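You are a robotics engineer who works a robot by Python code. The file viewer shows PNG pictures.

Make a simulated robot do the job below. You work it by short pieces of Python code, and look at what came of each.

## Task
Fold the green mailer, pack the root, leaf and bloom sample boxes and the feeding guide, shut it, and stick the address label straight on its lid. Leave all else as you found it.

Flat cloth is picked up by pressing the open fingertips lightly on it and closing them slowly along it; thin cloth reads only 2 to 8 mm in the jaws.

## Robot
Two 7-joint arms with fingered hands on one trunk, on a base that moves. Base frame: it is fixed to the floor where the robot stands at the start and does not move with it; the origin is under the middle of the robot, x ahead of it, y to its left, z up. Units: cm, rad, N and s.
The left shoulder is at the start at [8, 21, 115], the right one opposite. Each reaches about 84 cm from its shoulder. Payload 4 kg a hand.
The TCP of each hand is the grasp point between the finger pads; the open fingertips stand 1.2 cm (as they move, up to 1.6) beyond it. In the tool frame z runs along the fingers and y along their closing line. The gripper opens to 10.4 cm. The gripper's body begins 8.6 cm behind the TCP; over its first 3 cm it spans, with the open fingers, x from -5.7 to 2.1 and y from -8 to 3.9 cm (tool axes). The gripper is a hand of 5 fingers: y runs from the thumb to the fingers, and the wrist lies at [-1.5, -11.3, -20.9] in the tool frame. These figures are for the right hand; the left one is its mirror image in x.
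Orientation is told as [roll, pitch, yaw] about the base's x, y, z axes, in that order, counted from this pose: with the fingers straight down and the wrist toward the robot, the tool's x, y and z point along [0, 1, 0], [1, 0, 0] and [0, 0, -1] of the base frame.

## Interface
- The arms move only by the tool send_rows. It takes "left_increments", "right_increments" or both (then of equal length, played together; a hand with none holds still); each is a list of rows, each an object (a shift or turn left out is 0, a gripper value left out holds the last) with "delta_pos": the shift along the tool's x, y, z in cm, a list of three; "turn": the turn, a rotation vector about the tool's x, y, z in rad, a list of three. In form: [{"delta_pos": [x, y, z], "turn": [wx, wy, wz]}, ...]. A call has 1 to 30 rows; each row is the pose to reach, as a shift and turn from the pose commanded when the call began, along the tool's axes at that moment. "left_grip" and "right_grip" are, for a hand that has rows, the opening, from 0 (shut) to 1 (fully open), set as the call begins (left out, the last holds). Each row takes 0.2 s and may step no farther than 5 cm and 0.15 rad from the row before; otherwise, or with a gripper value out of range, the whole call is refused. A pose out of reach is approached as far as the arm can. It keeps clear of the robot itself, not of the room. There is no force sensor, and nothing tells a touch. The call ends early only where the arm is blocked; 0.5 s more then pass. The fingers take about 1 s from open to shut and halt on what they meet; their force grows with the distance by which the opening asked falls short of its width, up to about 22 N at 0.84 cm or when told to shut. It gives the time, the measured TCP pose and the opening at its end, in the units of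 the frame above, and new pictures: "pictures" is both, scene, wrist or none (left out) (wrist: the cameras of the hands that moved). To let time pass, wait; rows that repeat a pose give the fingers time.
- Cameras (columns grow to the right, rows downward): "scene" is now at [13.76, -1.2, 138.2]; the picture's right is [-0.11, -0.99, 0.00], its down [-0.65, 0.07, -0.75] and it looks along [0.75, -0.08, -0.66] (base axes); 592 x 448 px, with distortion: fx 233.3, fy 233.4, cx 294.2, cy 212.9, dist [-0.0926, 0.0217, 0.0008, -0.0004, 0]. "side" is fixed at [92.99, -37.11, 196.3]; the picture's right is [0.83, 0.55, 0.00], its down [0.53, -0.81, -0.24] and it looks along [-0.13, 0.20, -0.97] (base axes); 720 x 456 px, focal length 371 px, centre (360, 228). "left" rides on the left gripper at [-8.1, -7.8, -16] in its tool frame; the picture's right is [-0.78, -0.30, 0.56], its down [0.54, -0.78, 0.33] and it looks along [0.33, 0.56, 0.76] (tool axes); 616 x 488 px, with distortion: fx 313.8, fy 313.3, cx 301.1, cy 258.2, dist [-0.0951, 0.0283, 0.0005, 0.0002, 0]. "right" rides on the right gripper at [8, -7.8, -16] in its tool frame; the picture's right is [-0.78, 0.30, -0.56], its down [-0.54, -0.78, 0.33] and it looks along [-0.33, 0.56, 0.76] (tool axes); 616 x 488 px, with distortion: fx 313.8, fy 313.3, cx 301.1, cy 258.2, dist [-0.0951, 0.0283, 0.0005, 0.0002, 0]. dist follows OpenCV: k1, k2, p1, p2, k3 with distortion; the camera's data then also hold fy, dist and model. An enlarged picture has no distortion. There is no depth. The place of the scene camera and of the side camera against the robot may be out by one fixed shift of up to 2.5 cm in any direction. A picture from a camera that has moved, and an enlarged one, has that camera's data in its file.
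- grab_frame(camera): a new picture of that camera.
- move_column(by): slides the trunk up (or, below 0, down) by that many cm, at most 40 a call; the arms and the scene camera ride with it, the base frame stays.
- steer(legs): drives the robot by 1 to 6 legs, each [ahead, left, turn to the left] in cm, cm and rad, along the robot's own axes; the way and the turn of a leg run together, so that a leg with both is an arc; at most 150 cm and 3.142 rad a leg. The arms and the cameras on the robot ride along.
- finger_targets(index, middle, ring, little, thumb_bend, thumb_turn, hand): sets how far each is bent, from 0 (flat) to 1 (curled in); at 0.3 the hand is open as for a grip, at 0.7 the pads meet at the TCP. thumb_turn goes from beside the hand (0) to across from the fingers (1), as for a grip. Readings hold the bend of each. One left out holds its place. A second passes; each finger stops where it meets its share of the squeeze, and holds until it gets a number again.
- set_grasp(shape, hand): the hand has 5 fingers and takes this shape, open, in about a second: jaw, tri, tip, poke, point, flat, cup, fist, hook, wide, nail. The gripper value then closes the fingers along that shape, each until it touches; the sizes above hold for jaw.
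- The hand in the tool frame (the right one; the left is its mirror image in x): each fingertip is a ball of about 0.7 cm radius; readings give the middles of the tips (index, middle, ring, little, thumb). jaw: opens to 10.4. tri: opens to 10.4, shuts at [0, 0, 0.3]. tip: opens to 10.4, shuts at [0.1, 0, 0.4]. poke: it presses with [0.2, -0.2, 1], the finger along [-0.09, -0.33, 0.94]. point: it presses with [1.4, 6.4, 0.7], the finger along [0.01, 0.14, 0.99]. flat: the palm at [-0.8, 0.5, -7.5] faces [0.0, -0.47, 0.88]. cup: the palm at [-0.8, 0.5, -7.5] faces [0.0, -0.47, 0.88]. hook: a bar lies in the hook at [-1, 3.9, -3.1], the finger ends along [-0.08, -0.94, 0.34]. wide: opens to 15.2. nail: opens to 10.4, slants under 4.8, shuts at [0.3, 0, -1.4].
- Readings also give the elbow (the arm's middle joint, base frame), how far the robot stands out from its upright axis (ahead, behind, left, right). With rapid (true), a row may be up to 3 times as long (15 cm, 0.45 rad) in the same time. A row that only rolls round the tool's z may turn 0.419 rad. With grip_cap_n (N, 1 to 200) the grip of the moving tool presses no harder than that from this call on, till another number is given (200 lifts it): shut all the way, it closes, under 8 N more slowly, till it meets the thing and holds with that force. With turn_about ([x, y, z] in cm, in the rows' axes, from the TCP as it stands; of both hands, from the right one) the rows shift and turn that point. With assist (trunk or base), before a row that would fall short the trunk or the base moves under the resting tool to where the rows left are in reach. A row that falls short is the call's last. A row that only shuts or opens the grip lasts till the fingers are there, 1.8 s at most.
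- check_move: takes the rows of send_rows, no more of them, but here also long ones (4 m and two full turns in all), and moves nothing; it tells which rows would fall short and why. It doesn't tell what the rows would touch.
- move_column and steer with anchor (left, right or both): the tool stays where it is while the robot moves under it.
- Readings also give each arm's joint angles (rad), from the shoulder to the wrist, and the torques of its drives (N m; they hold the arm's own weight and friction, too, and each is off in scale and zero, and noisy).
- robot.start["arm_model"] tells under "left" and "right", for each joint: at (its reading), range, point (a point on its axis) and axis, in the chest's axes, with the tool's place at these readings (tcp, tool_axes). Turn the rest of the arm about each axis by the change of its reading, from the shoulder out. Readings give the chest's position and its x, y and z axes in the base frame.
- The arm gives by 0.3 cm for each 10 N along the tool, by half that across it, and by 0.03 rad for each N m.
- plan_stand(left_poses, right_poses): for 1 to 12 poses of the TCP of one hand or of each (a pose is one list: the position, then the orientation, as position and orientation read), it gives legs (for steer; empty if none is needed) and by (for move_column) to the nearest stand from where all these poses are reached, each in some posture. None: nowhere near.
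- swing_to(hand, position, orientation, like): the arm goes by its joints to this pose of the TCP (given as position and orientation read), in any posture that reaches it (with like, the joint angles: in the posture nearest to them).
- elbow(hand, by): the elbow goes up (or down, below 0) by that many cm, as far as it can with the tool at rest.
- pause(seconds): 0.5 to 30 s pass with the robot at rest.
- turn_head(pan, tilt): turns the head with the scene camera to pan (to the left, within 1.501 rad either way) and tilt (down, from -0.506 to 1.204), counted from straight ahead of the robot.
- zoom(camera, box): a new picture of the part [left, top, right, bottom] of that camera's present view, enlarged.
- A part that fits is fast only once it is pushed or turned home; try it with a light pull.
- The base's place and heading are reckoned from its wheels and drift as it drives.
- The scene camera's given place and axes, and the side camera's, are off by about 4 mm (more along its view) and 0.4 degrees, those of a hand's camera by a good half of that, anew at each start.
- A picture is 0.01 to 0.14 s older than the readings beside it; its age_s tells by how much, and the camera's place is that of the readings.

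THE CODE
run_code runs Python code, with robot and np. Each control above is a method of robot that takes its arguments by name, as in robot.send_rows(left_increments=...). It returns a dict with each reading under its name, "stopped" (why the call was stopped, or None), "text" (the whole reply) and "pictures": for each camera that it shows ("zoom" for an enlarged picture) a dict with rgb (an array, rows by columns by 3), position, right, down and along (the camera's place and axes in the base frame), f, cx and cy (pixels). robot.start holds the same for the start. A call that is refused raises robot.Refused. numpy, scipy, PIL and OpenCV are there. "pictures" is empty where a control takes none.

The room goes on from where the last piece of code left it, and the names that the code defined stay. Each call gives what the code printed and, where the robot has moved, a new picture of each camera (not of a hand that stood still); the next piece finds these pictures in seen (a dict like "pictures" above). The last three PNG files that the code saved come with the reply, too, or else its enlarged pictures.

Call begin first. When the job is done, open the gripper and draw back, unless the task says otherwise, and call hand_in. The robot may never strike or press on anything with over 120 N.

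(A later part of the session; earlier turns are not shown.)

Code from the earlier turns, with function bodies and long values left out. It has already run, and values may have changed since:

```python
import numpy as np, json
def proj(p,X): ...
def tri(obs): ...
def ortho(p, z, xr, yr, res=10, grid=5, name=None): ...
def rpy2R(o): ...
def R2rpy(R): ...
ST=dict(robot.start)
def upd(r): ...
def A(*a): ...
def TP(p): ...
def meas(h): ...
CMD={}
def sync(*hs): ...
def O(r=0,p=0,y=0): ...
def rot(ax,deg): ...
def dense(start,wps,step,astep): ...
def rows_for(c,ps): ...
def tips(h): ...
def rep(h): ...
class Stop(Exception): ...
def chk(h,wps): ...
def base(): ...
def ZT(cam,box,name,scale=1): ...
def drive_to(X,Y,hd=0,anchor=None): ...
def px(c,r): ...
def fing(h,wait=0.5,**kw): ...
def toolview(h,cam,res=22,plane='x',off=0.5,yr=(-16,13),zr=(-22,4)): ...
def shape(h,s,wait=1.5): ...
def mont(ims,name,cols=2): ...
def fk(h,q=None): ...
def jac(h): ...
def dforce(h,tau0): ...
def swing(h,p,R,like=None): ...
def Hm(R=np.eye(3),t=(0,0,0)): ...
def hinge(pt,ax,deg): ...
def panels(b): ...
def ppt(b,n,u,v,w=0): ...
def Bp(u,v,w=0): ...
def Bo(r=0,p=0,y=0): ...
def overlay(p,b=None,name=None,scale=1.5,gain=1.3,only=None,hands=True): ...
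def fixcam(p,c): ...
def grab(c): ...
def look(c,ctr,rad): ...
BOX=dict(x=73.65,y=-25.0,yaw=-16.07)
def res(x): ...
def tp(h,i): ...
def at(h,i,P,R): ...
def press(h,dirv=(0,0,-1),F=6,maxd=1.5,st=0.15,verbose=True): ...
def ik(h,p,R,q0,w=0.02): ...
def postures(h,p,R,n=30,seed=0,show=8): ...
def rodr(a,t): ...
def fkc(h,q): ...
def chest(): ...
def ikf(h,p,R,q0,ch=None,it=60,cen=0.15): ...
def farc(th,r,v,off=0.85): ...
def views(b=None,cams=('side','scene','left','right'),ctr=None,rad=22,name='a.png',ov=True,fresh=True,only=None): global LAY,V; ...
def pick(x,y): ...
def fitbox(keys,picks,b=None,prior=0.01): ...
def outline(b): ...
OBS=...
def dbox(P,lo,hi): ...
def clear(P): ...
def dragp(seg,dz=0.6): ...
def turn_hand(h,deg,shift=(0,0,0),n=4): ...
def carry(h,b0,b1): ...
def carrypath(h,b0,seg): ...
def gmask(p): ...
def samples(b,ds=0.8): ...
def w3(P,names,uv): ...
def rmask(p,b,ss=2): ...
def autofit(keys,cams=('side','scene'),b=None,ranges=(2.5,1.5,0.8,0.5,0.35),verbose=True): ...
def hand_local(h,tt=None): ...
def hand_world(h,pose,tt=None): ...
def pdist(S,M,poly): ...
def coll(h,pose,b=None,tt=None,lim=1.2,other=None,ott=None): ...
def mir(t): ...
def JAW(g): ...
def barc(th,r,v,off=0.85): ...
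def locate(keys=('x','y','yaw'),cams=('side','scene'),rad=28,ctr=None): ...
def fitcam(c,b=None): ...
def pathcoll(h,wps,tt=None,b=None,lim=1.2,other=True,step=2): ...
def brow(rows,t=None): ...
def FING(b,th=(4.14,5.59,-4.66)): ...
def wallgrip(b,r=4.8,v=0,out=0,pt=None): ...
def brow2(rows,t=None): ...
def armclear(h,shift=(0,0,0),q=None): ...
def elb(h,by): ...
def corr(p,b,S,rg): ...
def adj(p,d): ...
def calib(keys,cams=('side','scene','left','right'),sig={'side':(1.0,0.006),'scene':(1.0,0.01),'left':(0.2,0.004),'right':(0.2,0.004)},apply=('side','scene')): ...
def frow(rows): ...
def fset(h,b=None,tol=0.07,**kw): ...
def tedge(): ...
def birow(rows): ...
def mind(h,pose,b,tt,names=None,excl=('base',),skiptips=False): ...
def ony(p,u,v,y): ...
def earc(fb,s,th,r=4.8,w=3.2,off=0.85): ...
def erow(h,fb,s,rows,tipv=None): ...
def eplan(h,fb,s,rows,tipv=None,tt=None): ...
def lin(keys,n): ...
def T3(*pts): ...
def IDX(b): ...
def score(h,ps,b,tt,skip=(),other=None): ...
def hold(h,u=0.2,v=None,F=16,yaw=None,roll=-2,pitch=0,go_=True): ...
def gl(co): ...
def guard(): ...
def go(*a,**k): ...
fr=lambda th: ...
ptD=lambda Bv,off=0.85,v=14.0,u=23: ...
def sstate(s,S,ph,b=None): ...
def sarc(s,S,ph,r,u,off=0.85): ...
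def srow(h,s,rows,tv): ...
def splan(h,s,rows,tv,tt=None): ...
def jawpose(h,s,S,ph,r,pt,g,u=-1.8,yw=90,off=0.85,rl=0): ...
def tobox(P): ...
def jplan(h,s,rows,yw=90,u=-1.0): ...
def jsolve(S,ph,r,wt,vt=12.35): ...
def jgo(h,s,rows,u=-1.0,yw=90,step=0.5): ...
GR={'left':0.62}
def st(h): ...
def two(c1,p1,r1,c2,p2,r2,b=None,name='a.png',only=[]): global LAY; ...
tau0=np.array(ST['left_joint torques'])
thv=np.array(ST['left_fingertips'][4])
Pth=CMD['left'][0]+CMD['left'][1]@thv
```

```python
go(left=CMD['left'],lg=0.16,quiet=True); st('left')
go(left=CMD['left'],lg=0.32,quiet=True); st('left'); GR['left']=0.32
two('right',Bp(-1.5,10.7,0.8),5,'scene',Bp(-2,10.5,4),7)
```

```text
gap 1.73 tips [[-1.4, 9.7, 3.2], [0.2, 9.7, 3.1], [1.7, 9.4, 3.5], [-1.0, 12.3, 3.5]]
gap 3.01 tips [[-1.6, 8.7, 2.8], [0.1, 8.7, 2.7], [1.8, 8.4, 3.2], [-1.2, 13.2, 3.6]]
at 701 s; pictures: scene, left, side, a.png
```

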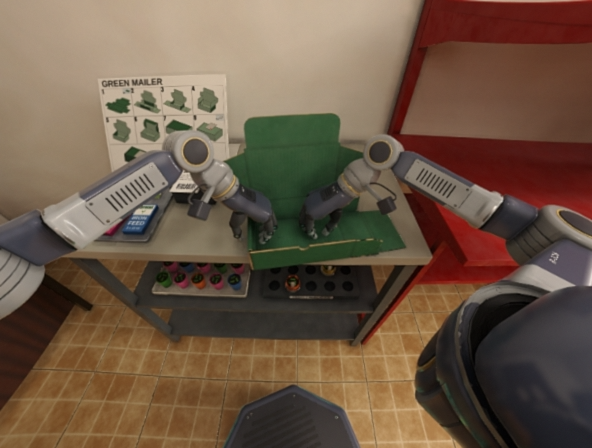

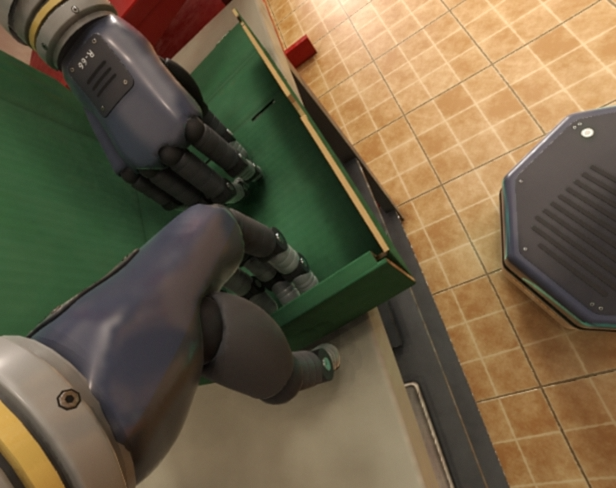

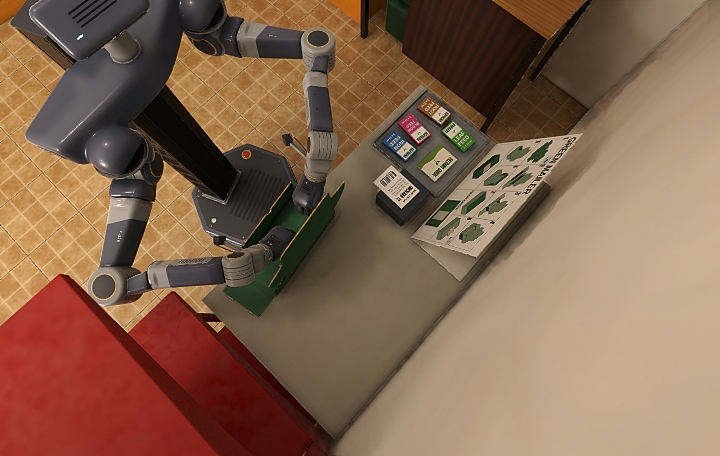

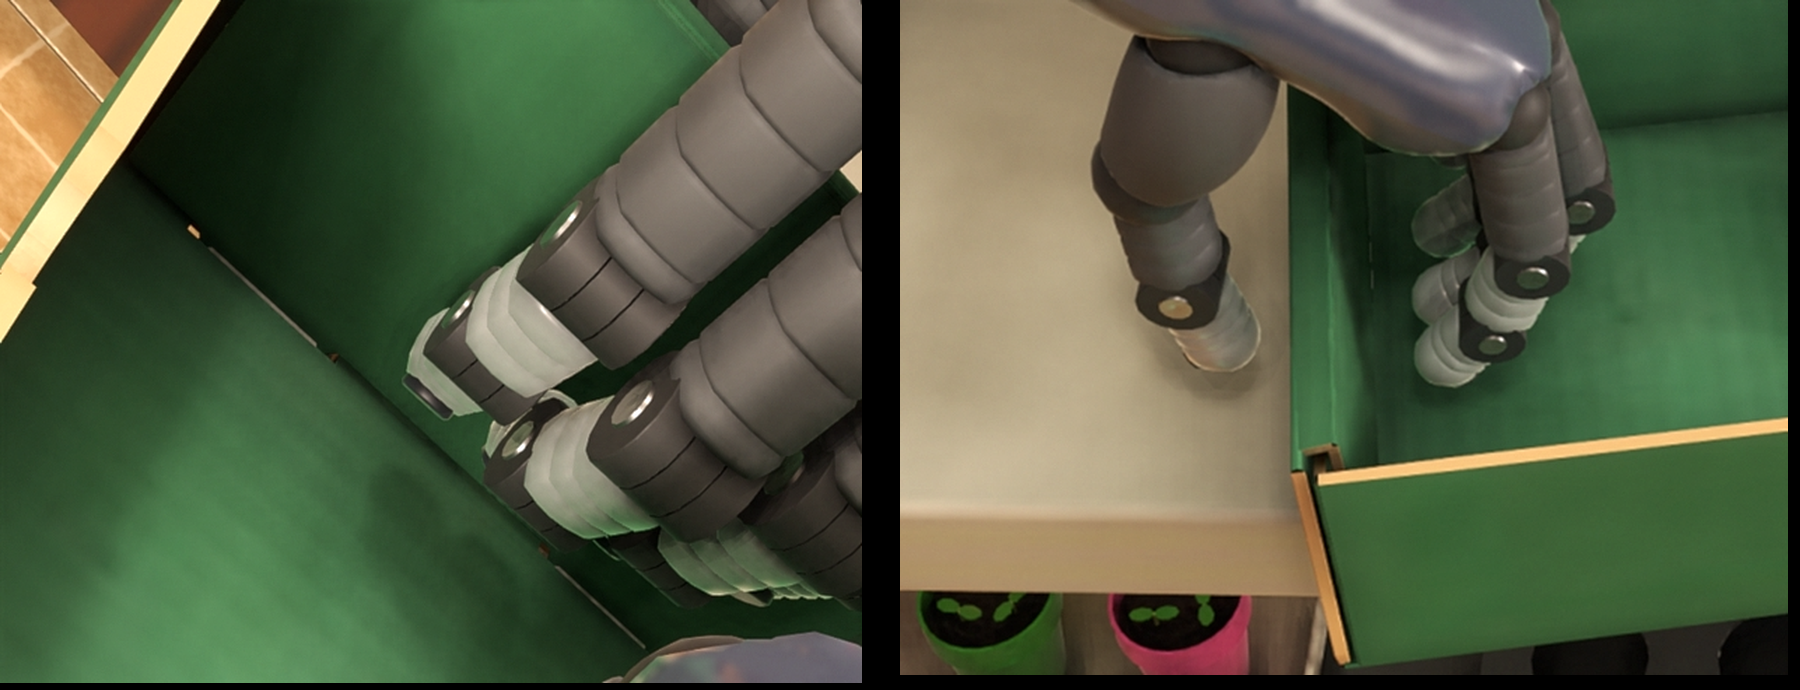

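```python
BOX.update(Sl=90,Il=180,Jl=80,EFl=90,EBl=90)
p,Rr=CMD['right']
wpr=[(p+A(0,0,2.5),Rr),(p+A(-1.5,0,12),Rr),(p+A(-14,-3,15),Bo(0,0,60))]
pathcoll('right',wpr,other=True); print(chk('right',wpr))
go(right=wpr,step=2); print(armclear('right'))
bT=dict(BOX,x=66.4,y=-7.0,yaw=-9.4)
def sidegrip(b,s=1,u=-1.2,w=5.0,pt=0,dy=0): return (ppt(b,'base',u,s*11.1,w),rot('z',b['yaw']+dy)@O(0,pt,-s*90))
g0=sidegrip(BOX); print(coll('left',g0,tt=mir(JAW(0.1))))
g1=sidegrip(bT,dy=-5); print(coll('left',g1,bT,tt=mir(JAW(0.1))),clear(bT) if 0 else '')
print(chk('left',[g0,g1]))
```

```text
0 [ 67.51 -20.39  88.24] base-indexT 0.6; base-middle2 1.1; TABLE-indexT 0.8
every row is in reach
right fingertips at the last pose, as now bent (base frame): [[48.7, -30.9, 101.5], [50.2, -31.6, 101.5], [51.6, -32.4, 101.9], [53.0, -33.1, 103.1], [47.8, -33.6, 101.6]]
right pos [ 53.49 -23.38 101.86] rpy [-0.3  0.2 69.3] err [-0.02  0.01 -0.13] aerr 0.4 gap 1.17 elbow [ 38. -60. 114.] q [ 1.71  1.73 -0.97  2.25  2.18 -1.27 -0.14]
{}
EFl-thumbT 0.4; EFl-thumb2 0.8; EBl-ringT 0.5; EBl-ring2 1.1; Sl-thumbT 0.0; Sl-thumb2 0.5; Jl-littleT 0.6; Jl-little2 0.8; Il-middleT 0.1; Il-index2 0.7
EFl-indexT 0.3; EFl-thumb2 0.8; EBl-ringT 0.7; Sl-thumbT 0.0; Sl-thumb2 0.5; Jl-littleT 0.9; Jl-thumb2 1.1; Il-indexT 0.0; Il-index2 0.6 
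every row is in reach
left fingertips at the last pose, as now bent (base frame): [[65.4, -9.3, 90.9], [67.0, -10.1, 90.9], [68.5, -10.8, 91.3], [69.7, -11.6, 92.5], [67.9, -5.3, 91.0]]
at 704 s; pictures: scene, right, side
```

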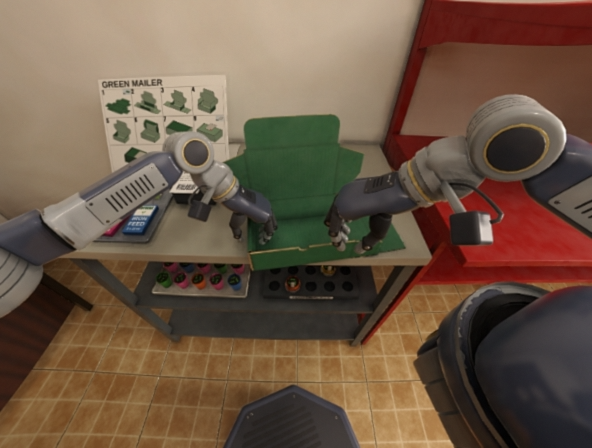

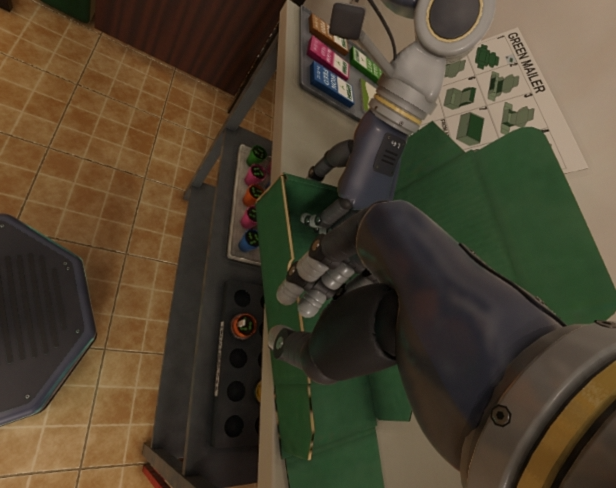

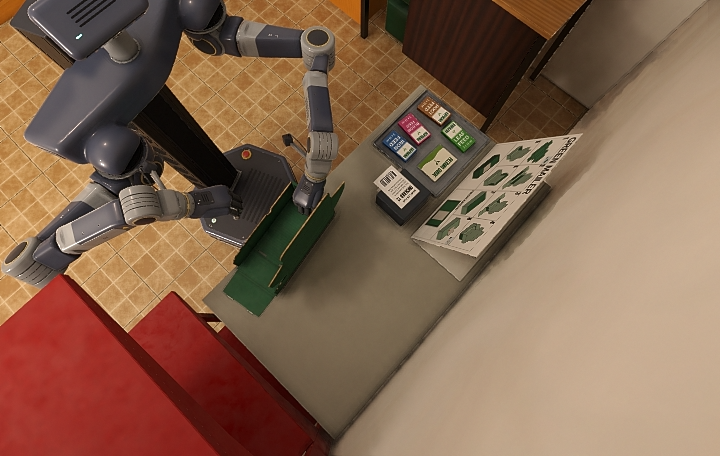

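```python
g0=sidegrip(BOX,w=4.6); g0=(g0[0]+A(-0.2,0,0),g0[1])
go(left=g0,step=1,quiet=True); go(left=g0,lg=0.0,cap=8,quiet=True); upd(robot.pause(seconds=0.5)); st('left')
g1=sidegrip(bT,w=4.6,dy=-2)
go(left=g1,step=0.6,astep=0.03)
BOX.update(x=66.4,y=-7.0,yaw=-6); locate(keys=('x','y','yaw')); views()
```

```text
gap 0.25 tips [[-1.6, 10.2, 4.2], [0.0, 10.4, 4.2], [1.7, 10.5, 4.6], [-1.2, 12.3, 4.3]]
left pos [67.26  4.25 90.88] rpy [  -0.1    0.1 -101.2] err [ 0.23  0.11 -0.02] aerr 0.2 gap 0.25 elbow [ 42.  23. 108.] q [ 0.09  1.51 -1.31  0.71  1.98 -1.66 -1.49]
{'x': 67.69, 'y': -6.69, 'yaw': -3.3} n [189, 192] med 0.03
at 711 s; pictures: scene, left, side, a.png
```

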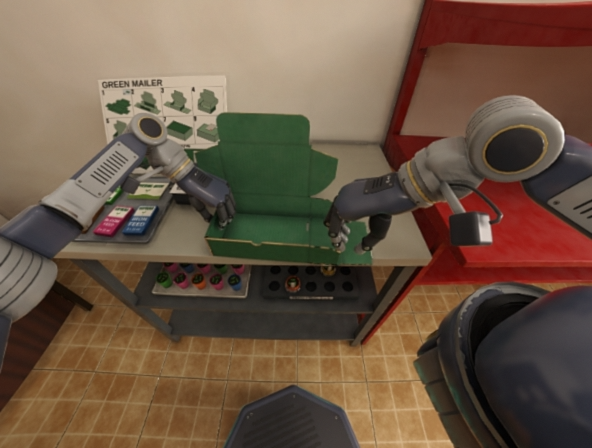

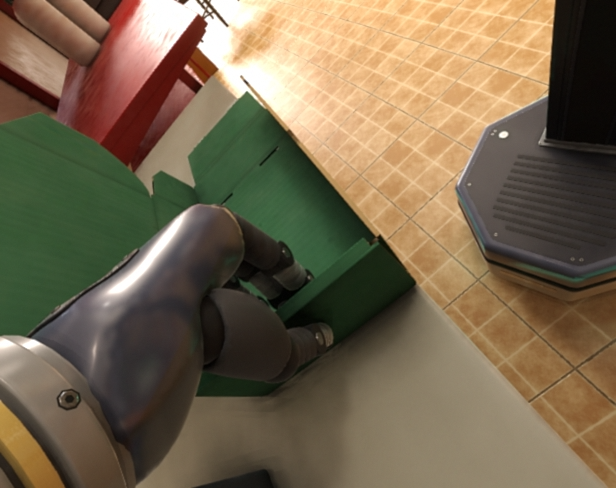

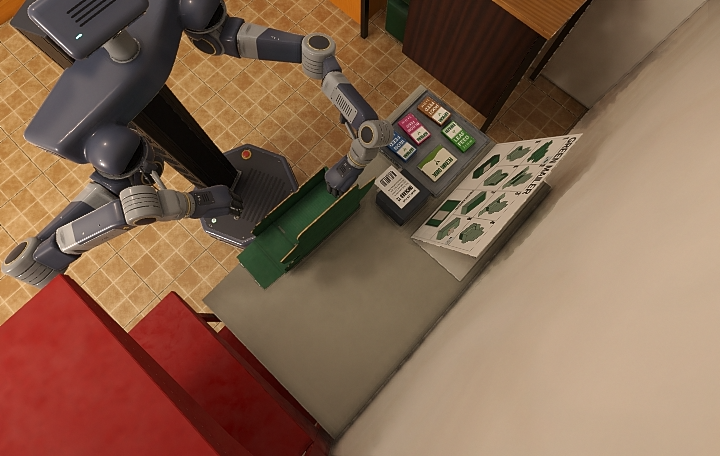

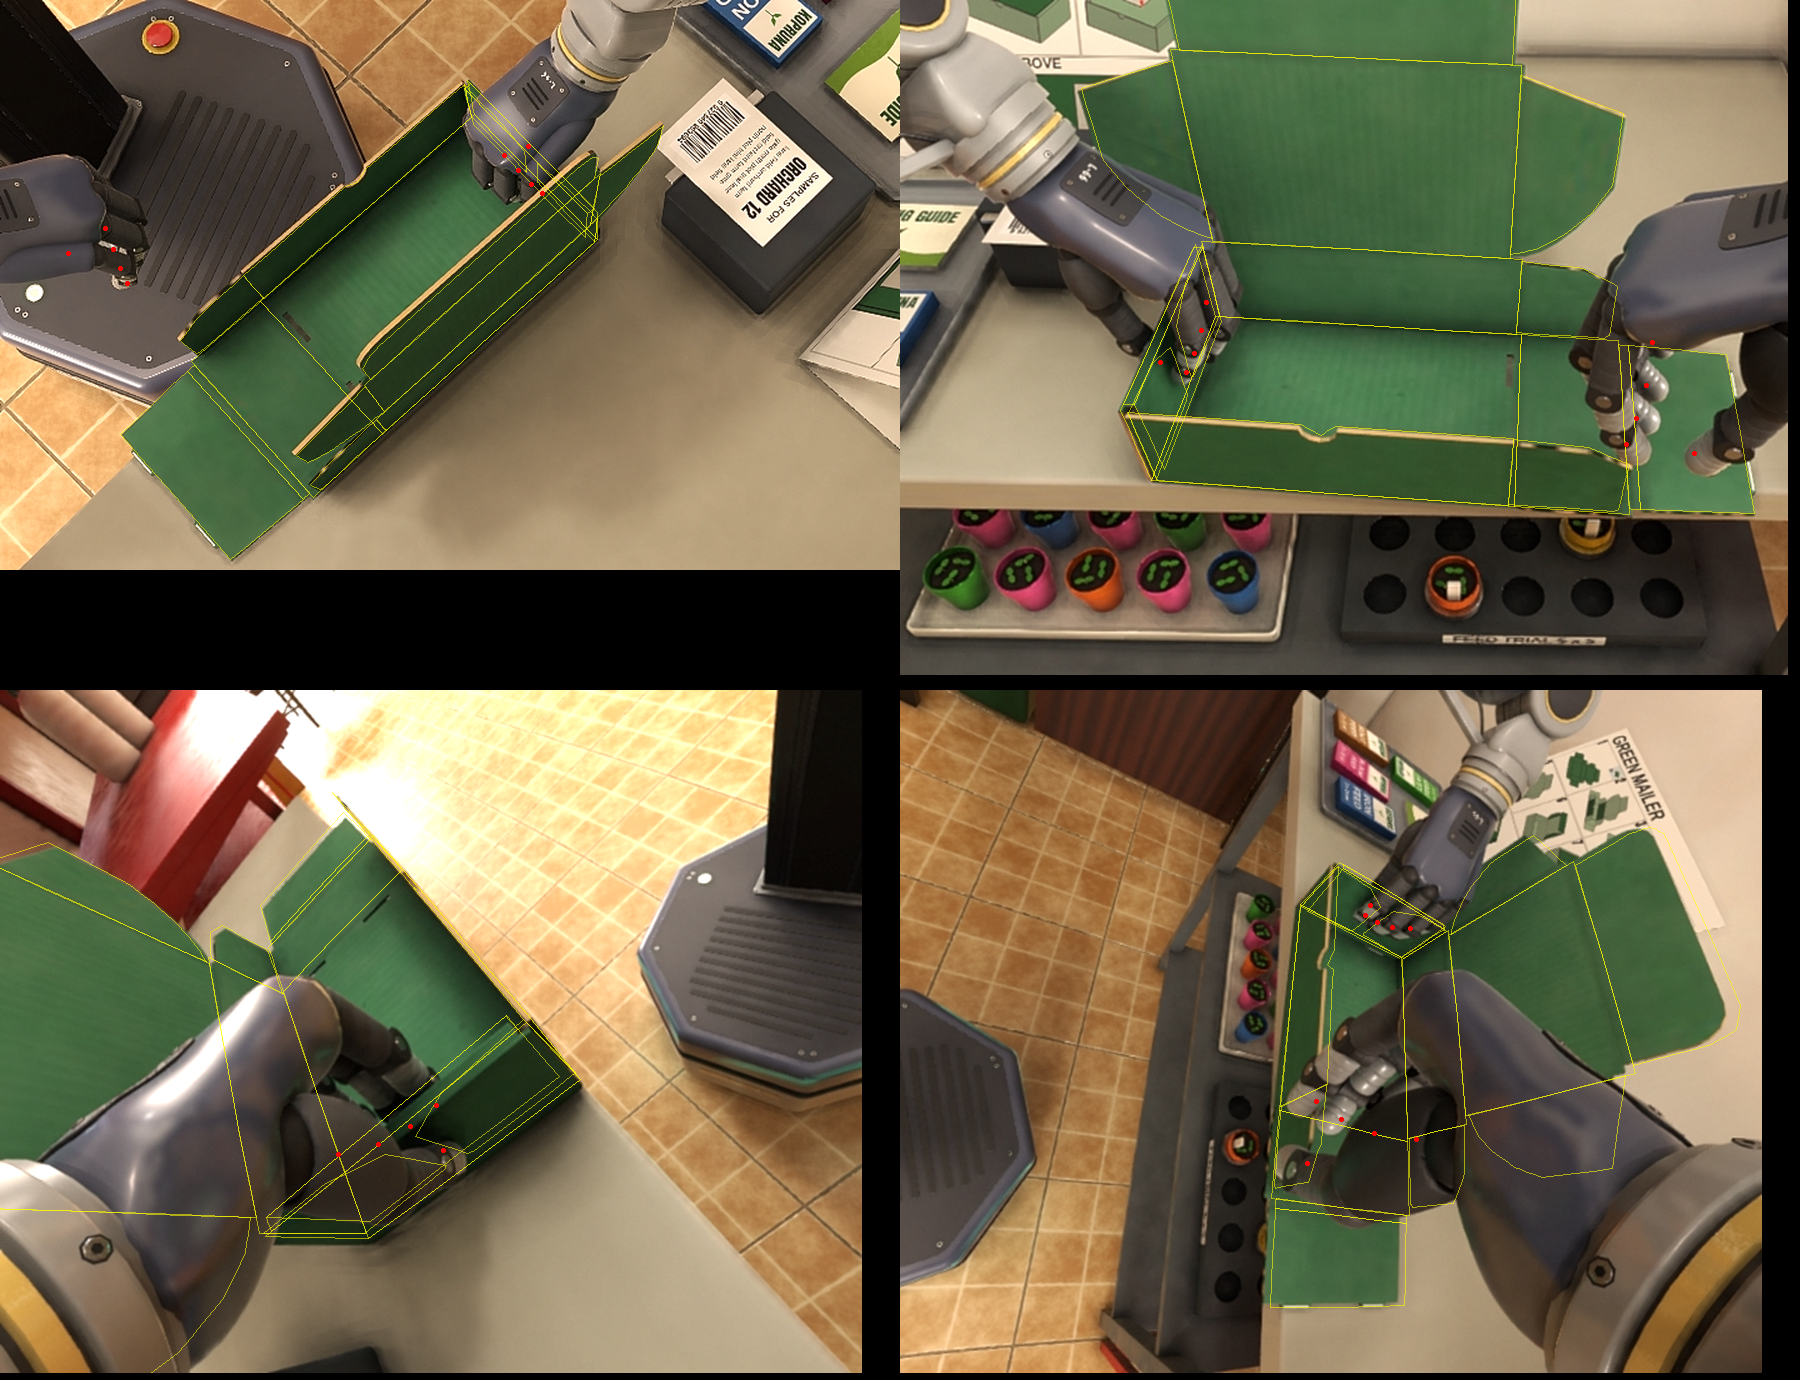

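```python
print(coll('left',CMD['left'],lim=1.5))
g2=(CMD['left'][0]+A(-0.2,0,0),rot('z',-6.5)@CMD['left'][1]); print(chk('left',g2))
go(left=g2,astep=0.015)
BOX.update(x=66.4,y=-6.8,yaw=-9); locate(keys=('x','y','yaw'))
g3=(CMD['left'][0],rot('z',4)@CMD['left'][1])
go(left=g3,lg=0.3,cap=200,astep=0.03); GR['left']=0.3
locate(keys=('x','y','yaw')); views()
```

```text
EFl-thumbT -0.1; EFl-thumb2 0.1; EBl-ringT 0.6; EBl-ring2 1.1; Sl-thumbT -0.5; Sl-thumb2 -0.3; Jl-littleT 1.0; Jl-thumb2 0.2; Il-indexT 0.1; Il-thumb2 0.4
every row is in reach
left fingertips at the last pose, as now bent (base frame): [[65.7, -8.1, 90.4], [67.2, -8.6, 90.4], [68.9, -9.4, 90.8], [70.1, -10.0, 92.1], [67.1, -6.5, 90.4]]
left pos [67.03  4.3  90.94] rpy [   0.1    0.1 -107.8] err [0.2  0.15 0.04] aerr 0.2 gap 0.18 elbow [ 43.  22. 108.] q [ 0.04  1.52 -1.3   0.64  1.97 -1.73 -1.61]
{'x': 67.16, 'y': -6.73, 'yaw': -5.16} n [189, 185] med 0.03
left pos [67.    4.33 90.98] rpy [  -0.2    0.2 -103.6] err [0.17 0.18 0.08] aerr 0.4 gap 2.53 elbow [ 42.  23. 108.] q [ 0.07  1.51 -1.3   0.69  1.96 -1.69 -1.52]
{'x': 67.09, 'y': -6.7, 'yaw': -5.63} n [188, 189] med 0.04
at 714 s; pictures: scene, left, side, a.png
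```

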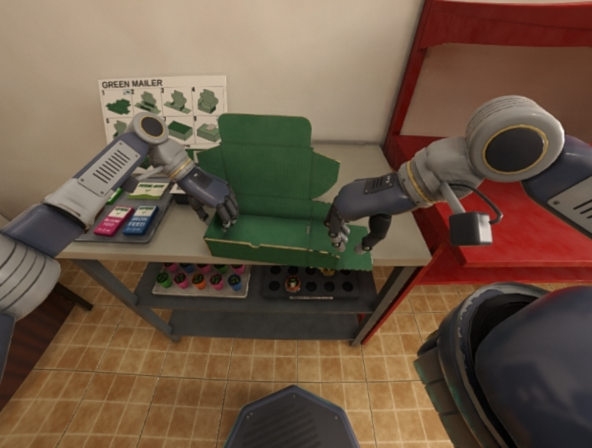

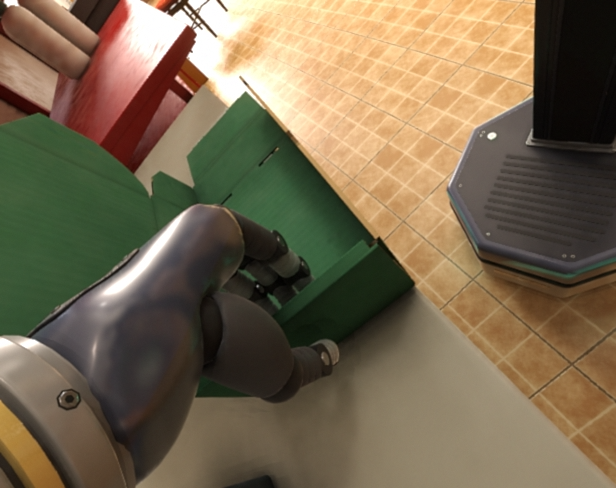

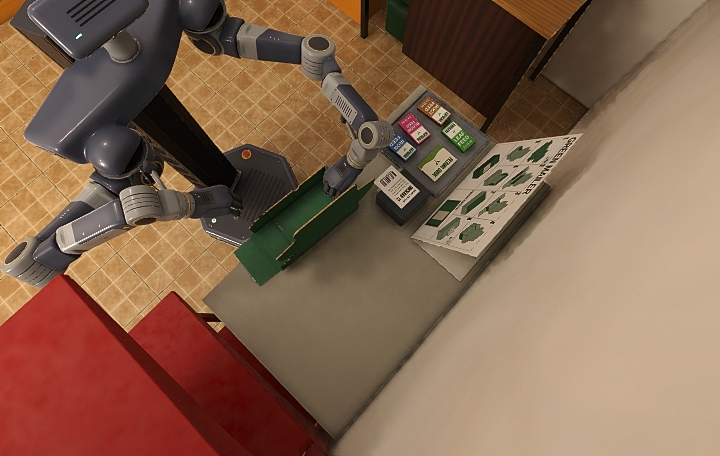

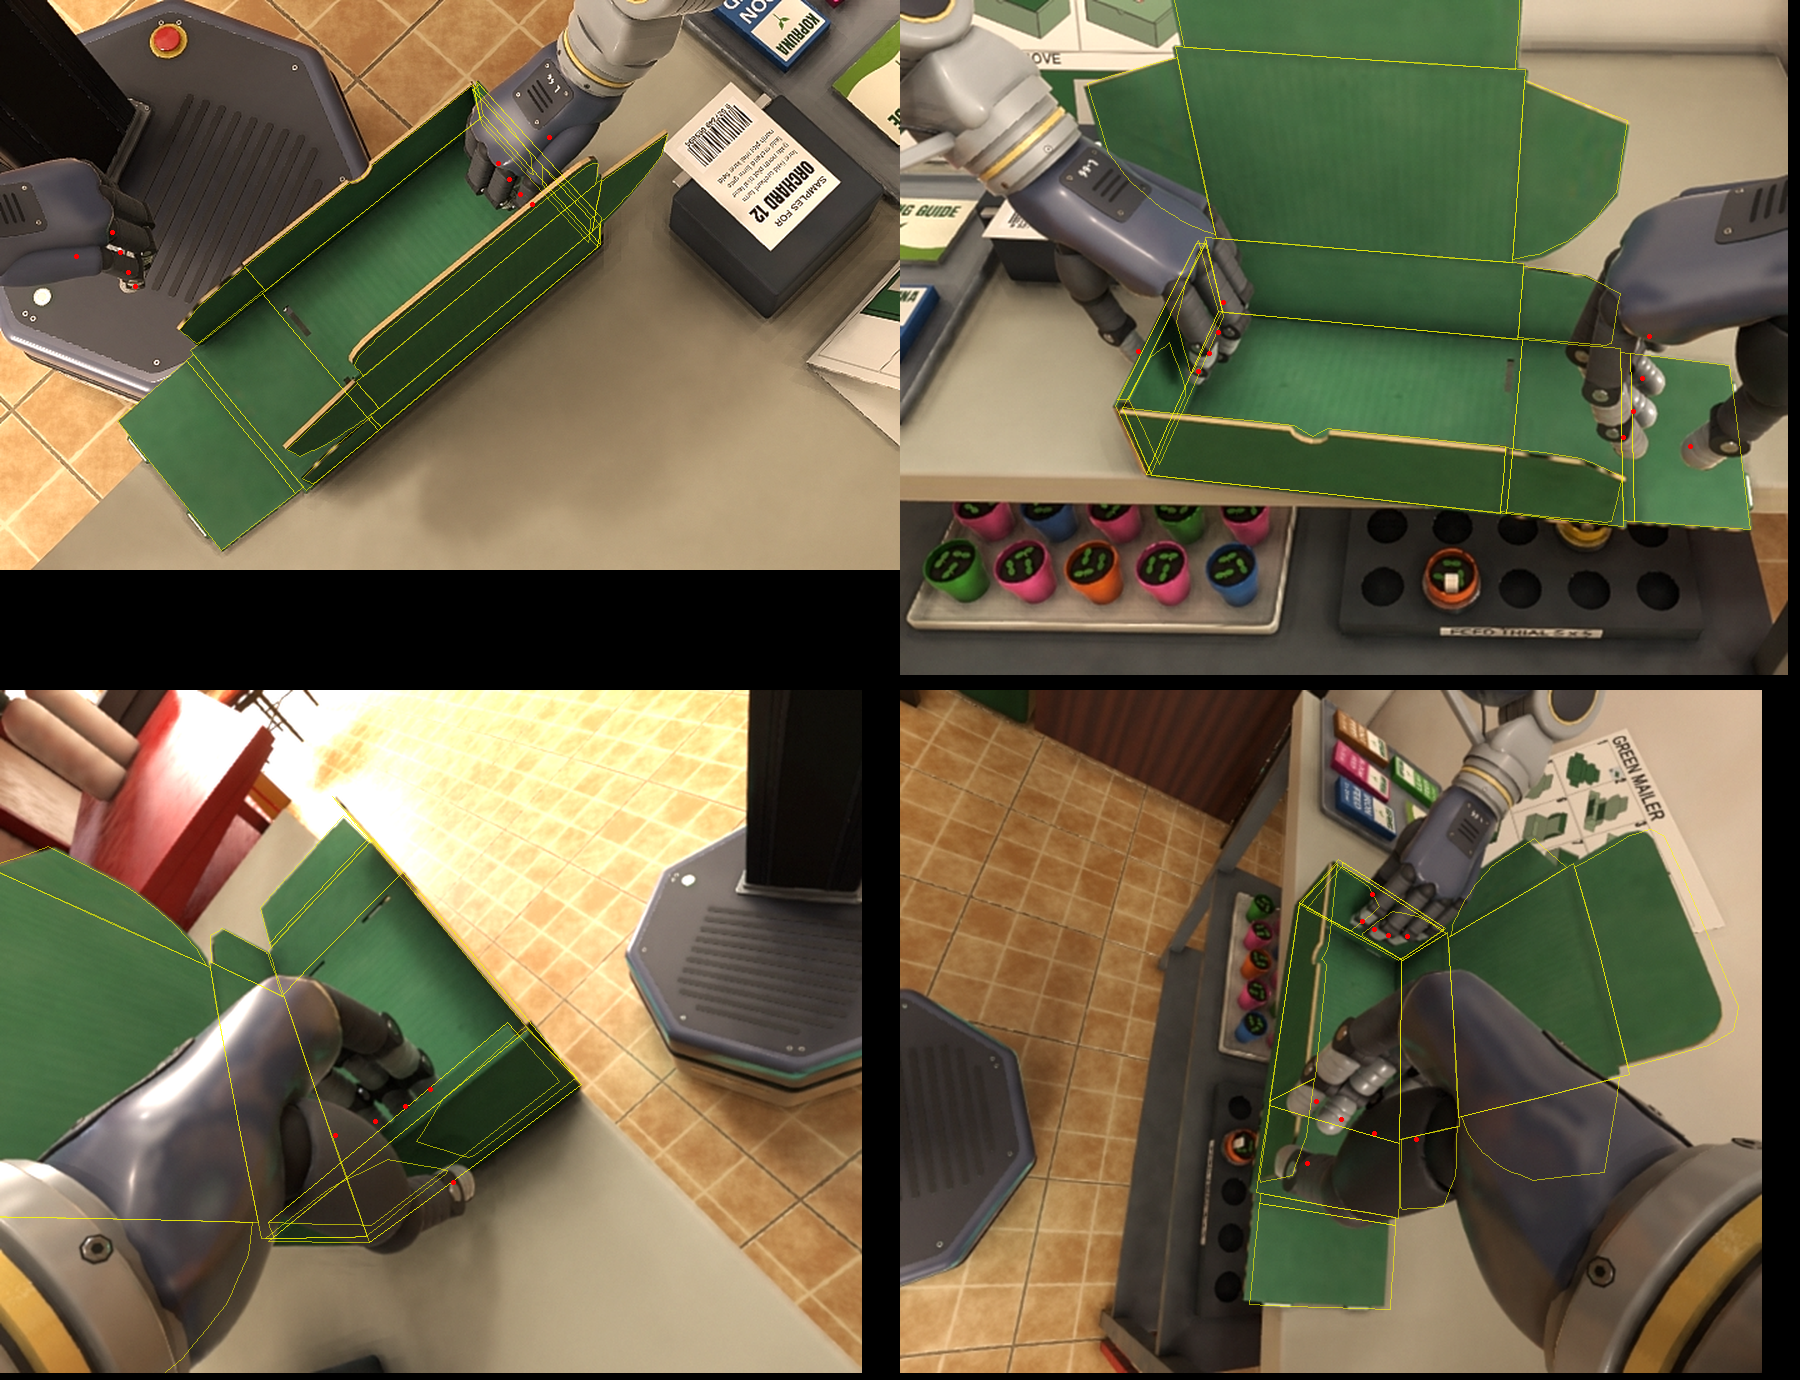

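```python
p,Rr=CMD['left']
wpl=[(p+A(0,0,6.5),Rr),(p+A(-6,0,10),Bo(0,0,-80)),(A(51,4,103),O(0,0,-60))]
pathcoll('left',wpl); print(chk('left',wpl))
go(left=wpl,step=2)
drive_to(17.3,-7.0,-22.4)
upd(robot.turn_head(pan=0.38,tilt=0.8)); rep('left'); rep('right'); print(armclear('left'),armclear('right'))
views()
```

```text
0 [66.83  4.15 92.52] EFl-thumbT 1.2; Sl-thumbT 0.8; Sl-thumb2 1.2; Jl-thumbT 1.2
  1 [66.83  4.15 94.15] Sl-thumbT 0.9; Jl-thumbT 0.9
every row is in reach
left fingertips at the last pose, as now bent (base frame): [[51.4, -7.1, 102.5], [52.9, -6.5, 102.5], [54.4, -5.9, 102.9], [55.7, -5.2, 104.1], [50.2, -2.8, 102.6]]
left pos [ 51.3    4.07 102.89] rpy [ -0.2   0.1 -59.7] err [ 0.3   0.07 -0.11] aerr 0.4 gap 3.16 elbow [ 28.  35. 114.] q [ 0.74  1.72 -1.16  1.81  2.   -1.31 -0.28]
None (array([16.55, -6.53]), np.float64(-22.631832907667516))
left pos [ 54.7  -17.31 102.95] rpy [  -0.2    0.2 -104.9] err [ 0.1  -0.03 -0.03] aerr 0.1 gap 3.16 elbow [ 60.  21. 114.] q [ 0.74  1.72 -1.16  1.81  2.   -1.31 -0.28]
right pos [ 36.6  -38.34 101.83] rpy [-0.2  0.2 24.4] err [-0.12 -0.16  0.02] aerr 0.2 gap 1.17 elbow [ -0. -54. 114.] q [ 1.71  1.73 -0.98  2.25  2.17 -1.27 -0.14]
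{} {}
at 722 s; pictures: scene, right, left, side, a.png
```

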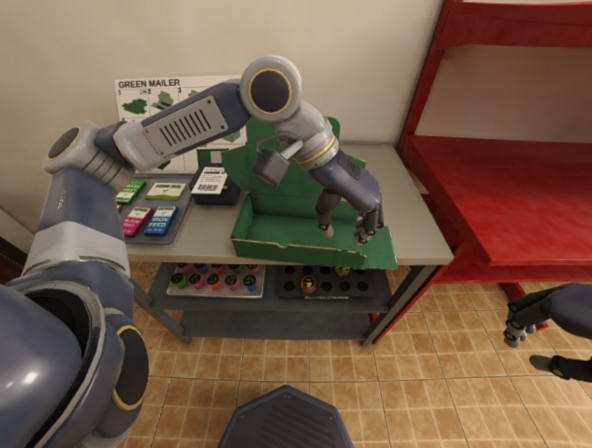

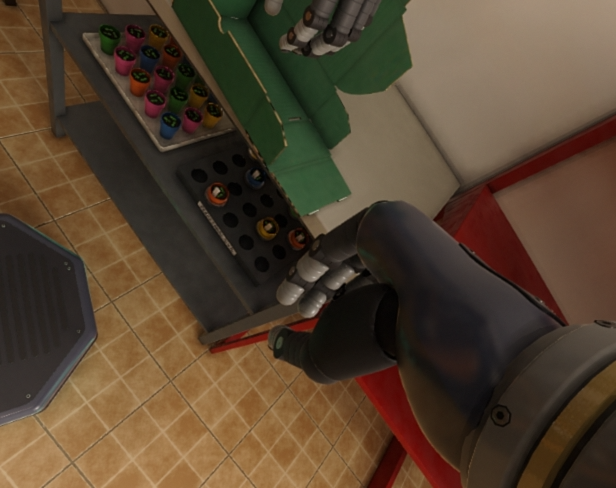

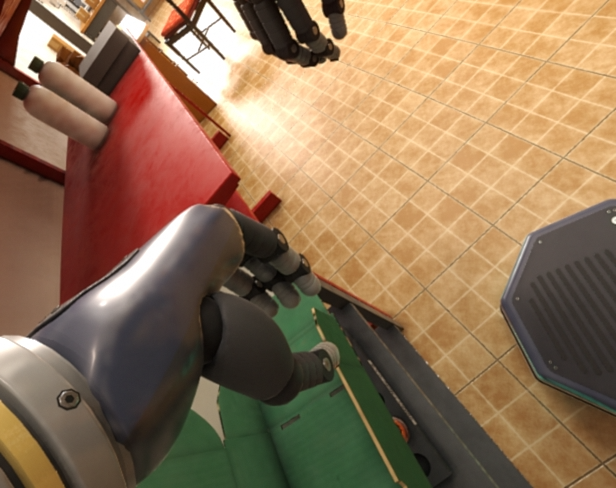

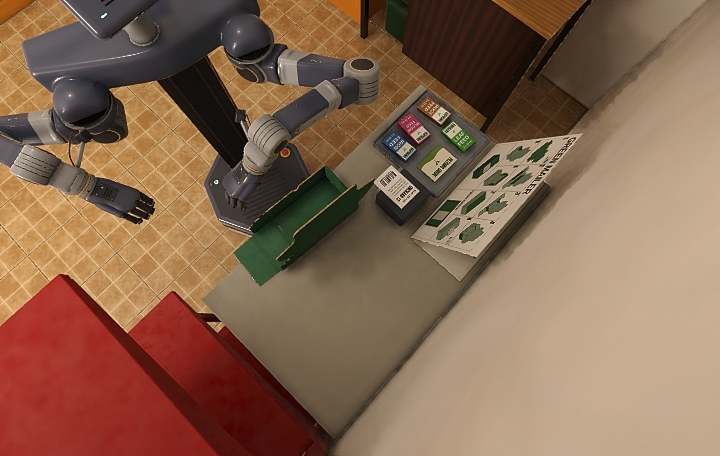

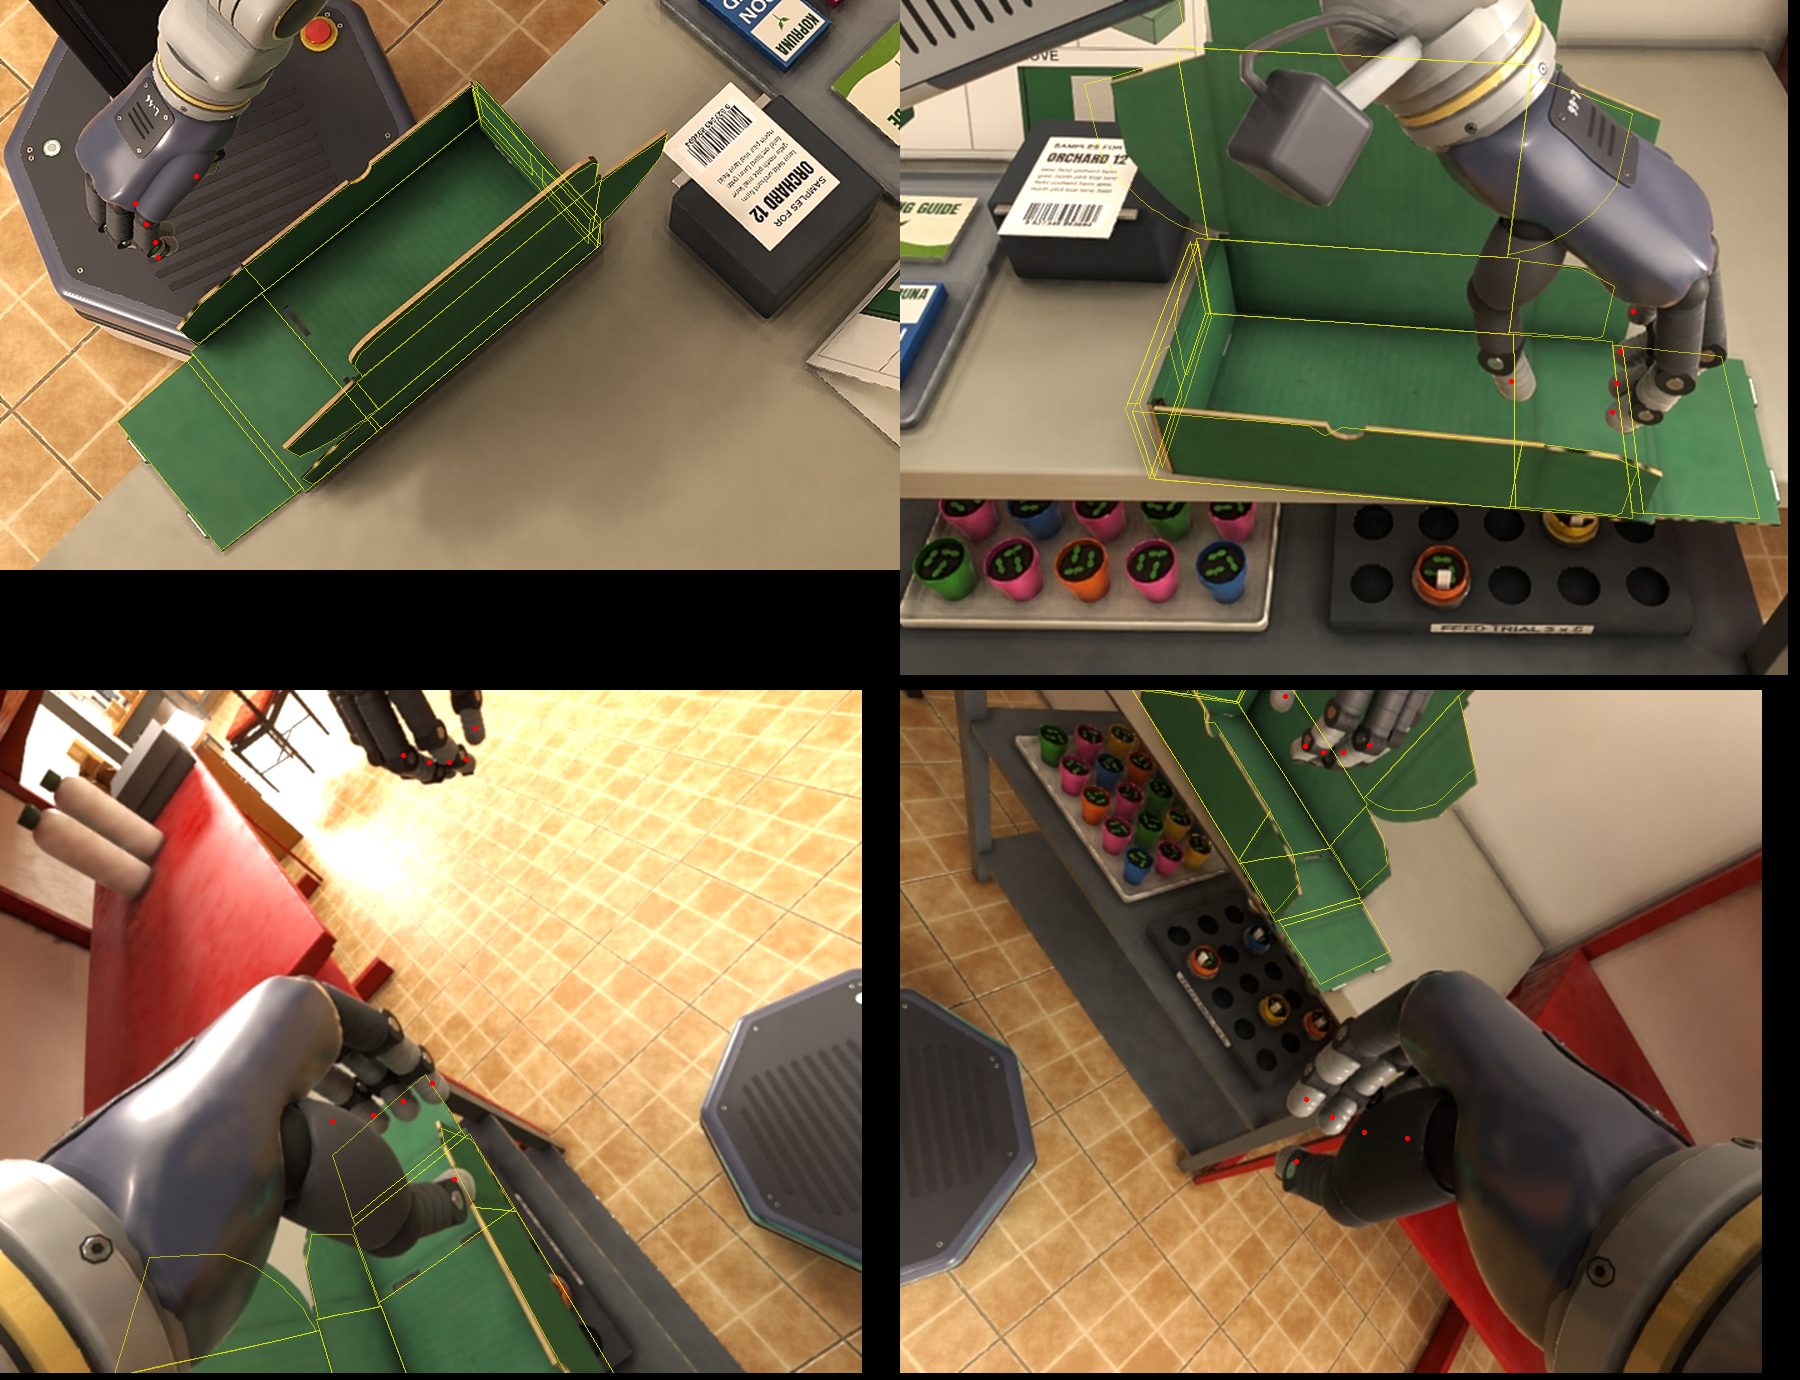

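```python
wl=[(A(62,-5,102),O(0,0,-95))]; wr=[(A(47,-30,98),O(0,0,45))]
print(chk('left',wl)); print(chk('right',wr)); pathcoll('left',wl); pathcoll('right',wr)
go(left=wl,step=2.5,lg=0.12); GR['left']=0.12; go(right=wr,step=2.5)
shape('right','poke'); fset('right',index=0)
def recal(keys=('x','y','yaw'),cams=('side','scene','left','right')):
    views(cams=cams); old=(BOX['x'],BOX['y'],BOX['yaw'])
    bs=dict(BOX); autofit(['x','y','yaw'],cams=('side',),b=bs)
    sg={'side':(1.0,0.004),'scene':(0.5,0.008),'left':(0.15,0.004),'right':(0.15,0.004)}
    calib(list(keys),cams=cams,sig=sg); calib(list(keys),cams=cams,sig=sg)
    d=A(BOX['x']-bs['x'],BOX['y']-bs['y'],0); print('world shift',d,BOX['yaw']-bs['yaw'])
    for k in OBS: OBS[k]=(tuple(A(*OBS[k][0])+d),tuple(A(*OBS[k][1])+d))
    views(cams=cams,fresh=False)
recal(('x','y','yaw','F','B'))
```

```text
every row is in reach
left fingertips at the last pose, as now bent (base frame): [[58.9, -17.9, 101.5], [60.6, -18.4, 101.5], [62.1, -18.8, 101.9], [63.6, -19.4, 103.1], [60.6, -13.6, 101.6]]
every row is in reach
right fingertips at the last pose, as now bent (base frame): [[41.7, -36.7, 97.6], [42.6, -38.1, 97.6], [43.6, -39.4, 98.0], [44.6, -40.6, 99.2], [39.7, -38.8, 97.7]]
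left pos [ 61.69  -5.3  101.89] rpy [ -0.1  -0.2 -95.1] err [-0.31 -0.3  -0.11] aerr 0.2 gap 1.33 elbow [ 54.  31. 110.] q [ 1.13  1.6  -1.09  1.79  2.05 -1.46 -0.5 ]
right pos [ 46.94 -30.11  98.01] rpy [ 0.2  0.  44.8] err [-0.06 -0.11  0.01] aerr 0.3 gap 1.17 elbow [ 18. -59. 114.] q [ 1.07  1.75 -1.26  2.07  1.97 -1.11 -0.14]
right bend [0.01, 0.93, 0.95, 0.96, 1.0, 1.0] tips [[1.17, 9.58, -2.55], [-0.95, -0.45, -4.72], [-2.5, -0.77, -5.51], [-3.74, -0.76, -6.16], [0.65, -0.35, -4.16]]
{'x': 67.13, 'y': -6.65, 'yaw': -5.58} n [203] med 0.05
{'x': 67.28, 'y': -7.66, 'yaw': -6.43, 'F': 89.53, 'B': 87.93} [200, 192, 102, 172]
side [-0.14 -0.84 -0.24] [-0.17 -0.04 -0.41]
scene [ 0.23  0.21 -0.13] [-0.15  0.08  0.4 ]
left [-0.02 -0.06  0.1 ] [-0.15 -0.04  0.07]
right [0.   0.06 0.26] [-0.02 -0.38  0.33]
{'x': 67.32, 'y': -7.63, 'yaw': -6.48, 'F': 89.6, 'B': 87.89} [201, 192, 102, 170]
side [-0.14 -0.03 -0.01] [-0.02 -0.07 -0.2 ]
scene [0.07 0.05 0.04] [-0.01  0.06 -0.02]
left [-0.02  0.01  0.04] [ 0.01 -0.    0.08]
right [ 0.02 -0.02  0.05] [-0.07 -0.05  0.09]
world shift [ 0.19 -0.98  0.  ] -0.9000000000000004
at 739 s; pictures: scene, right, left, side, a.png
```

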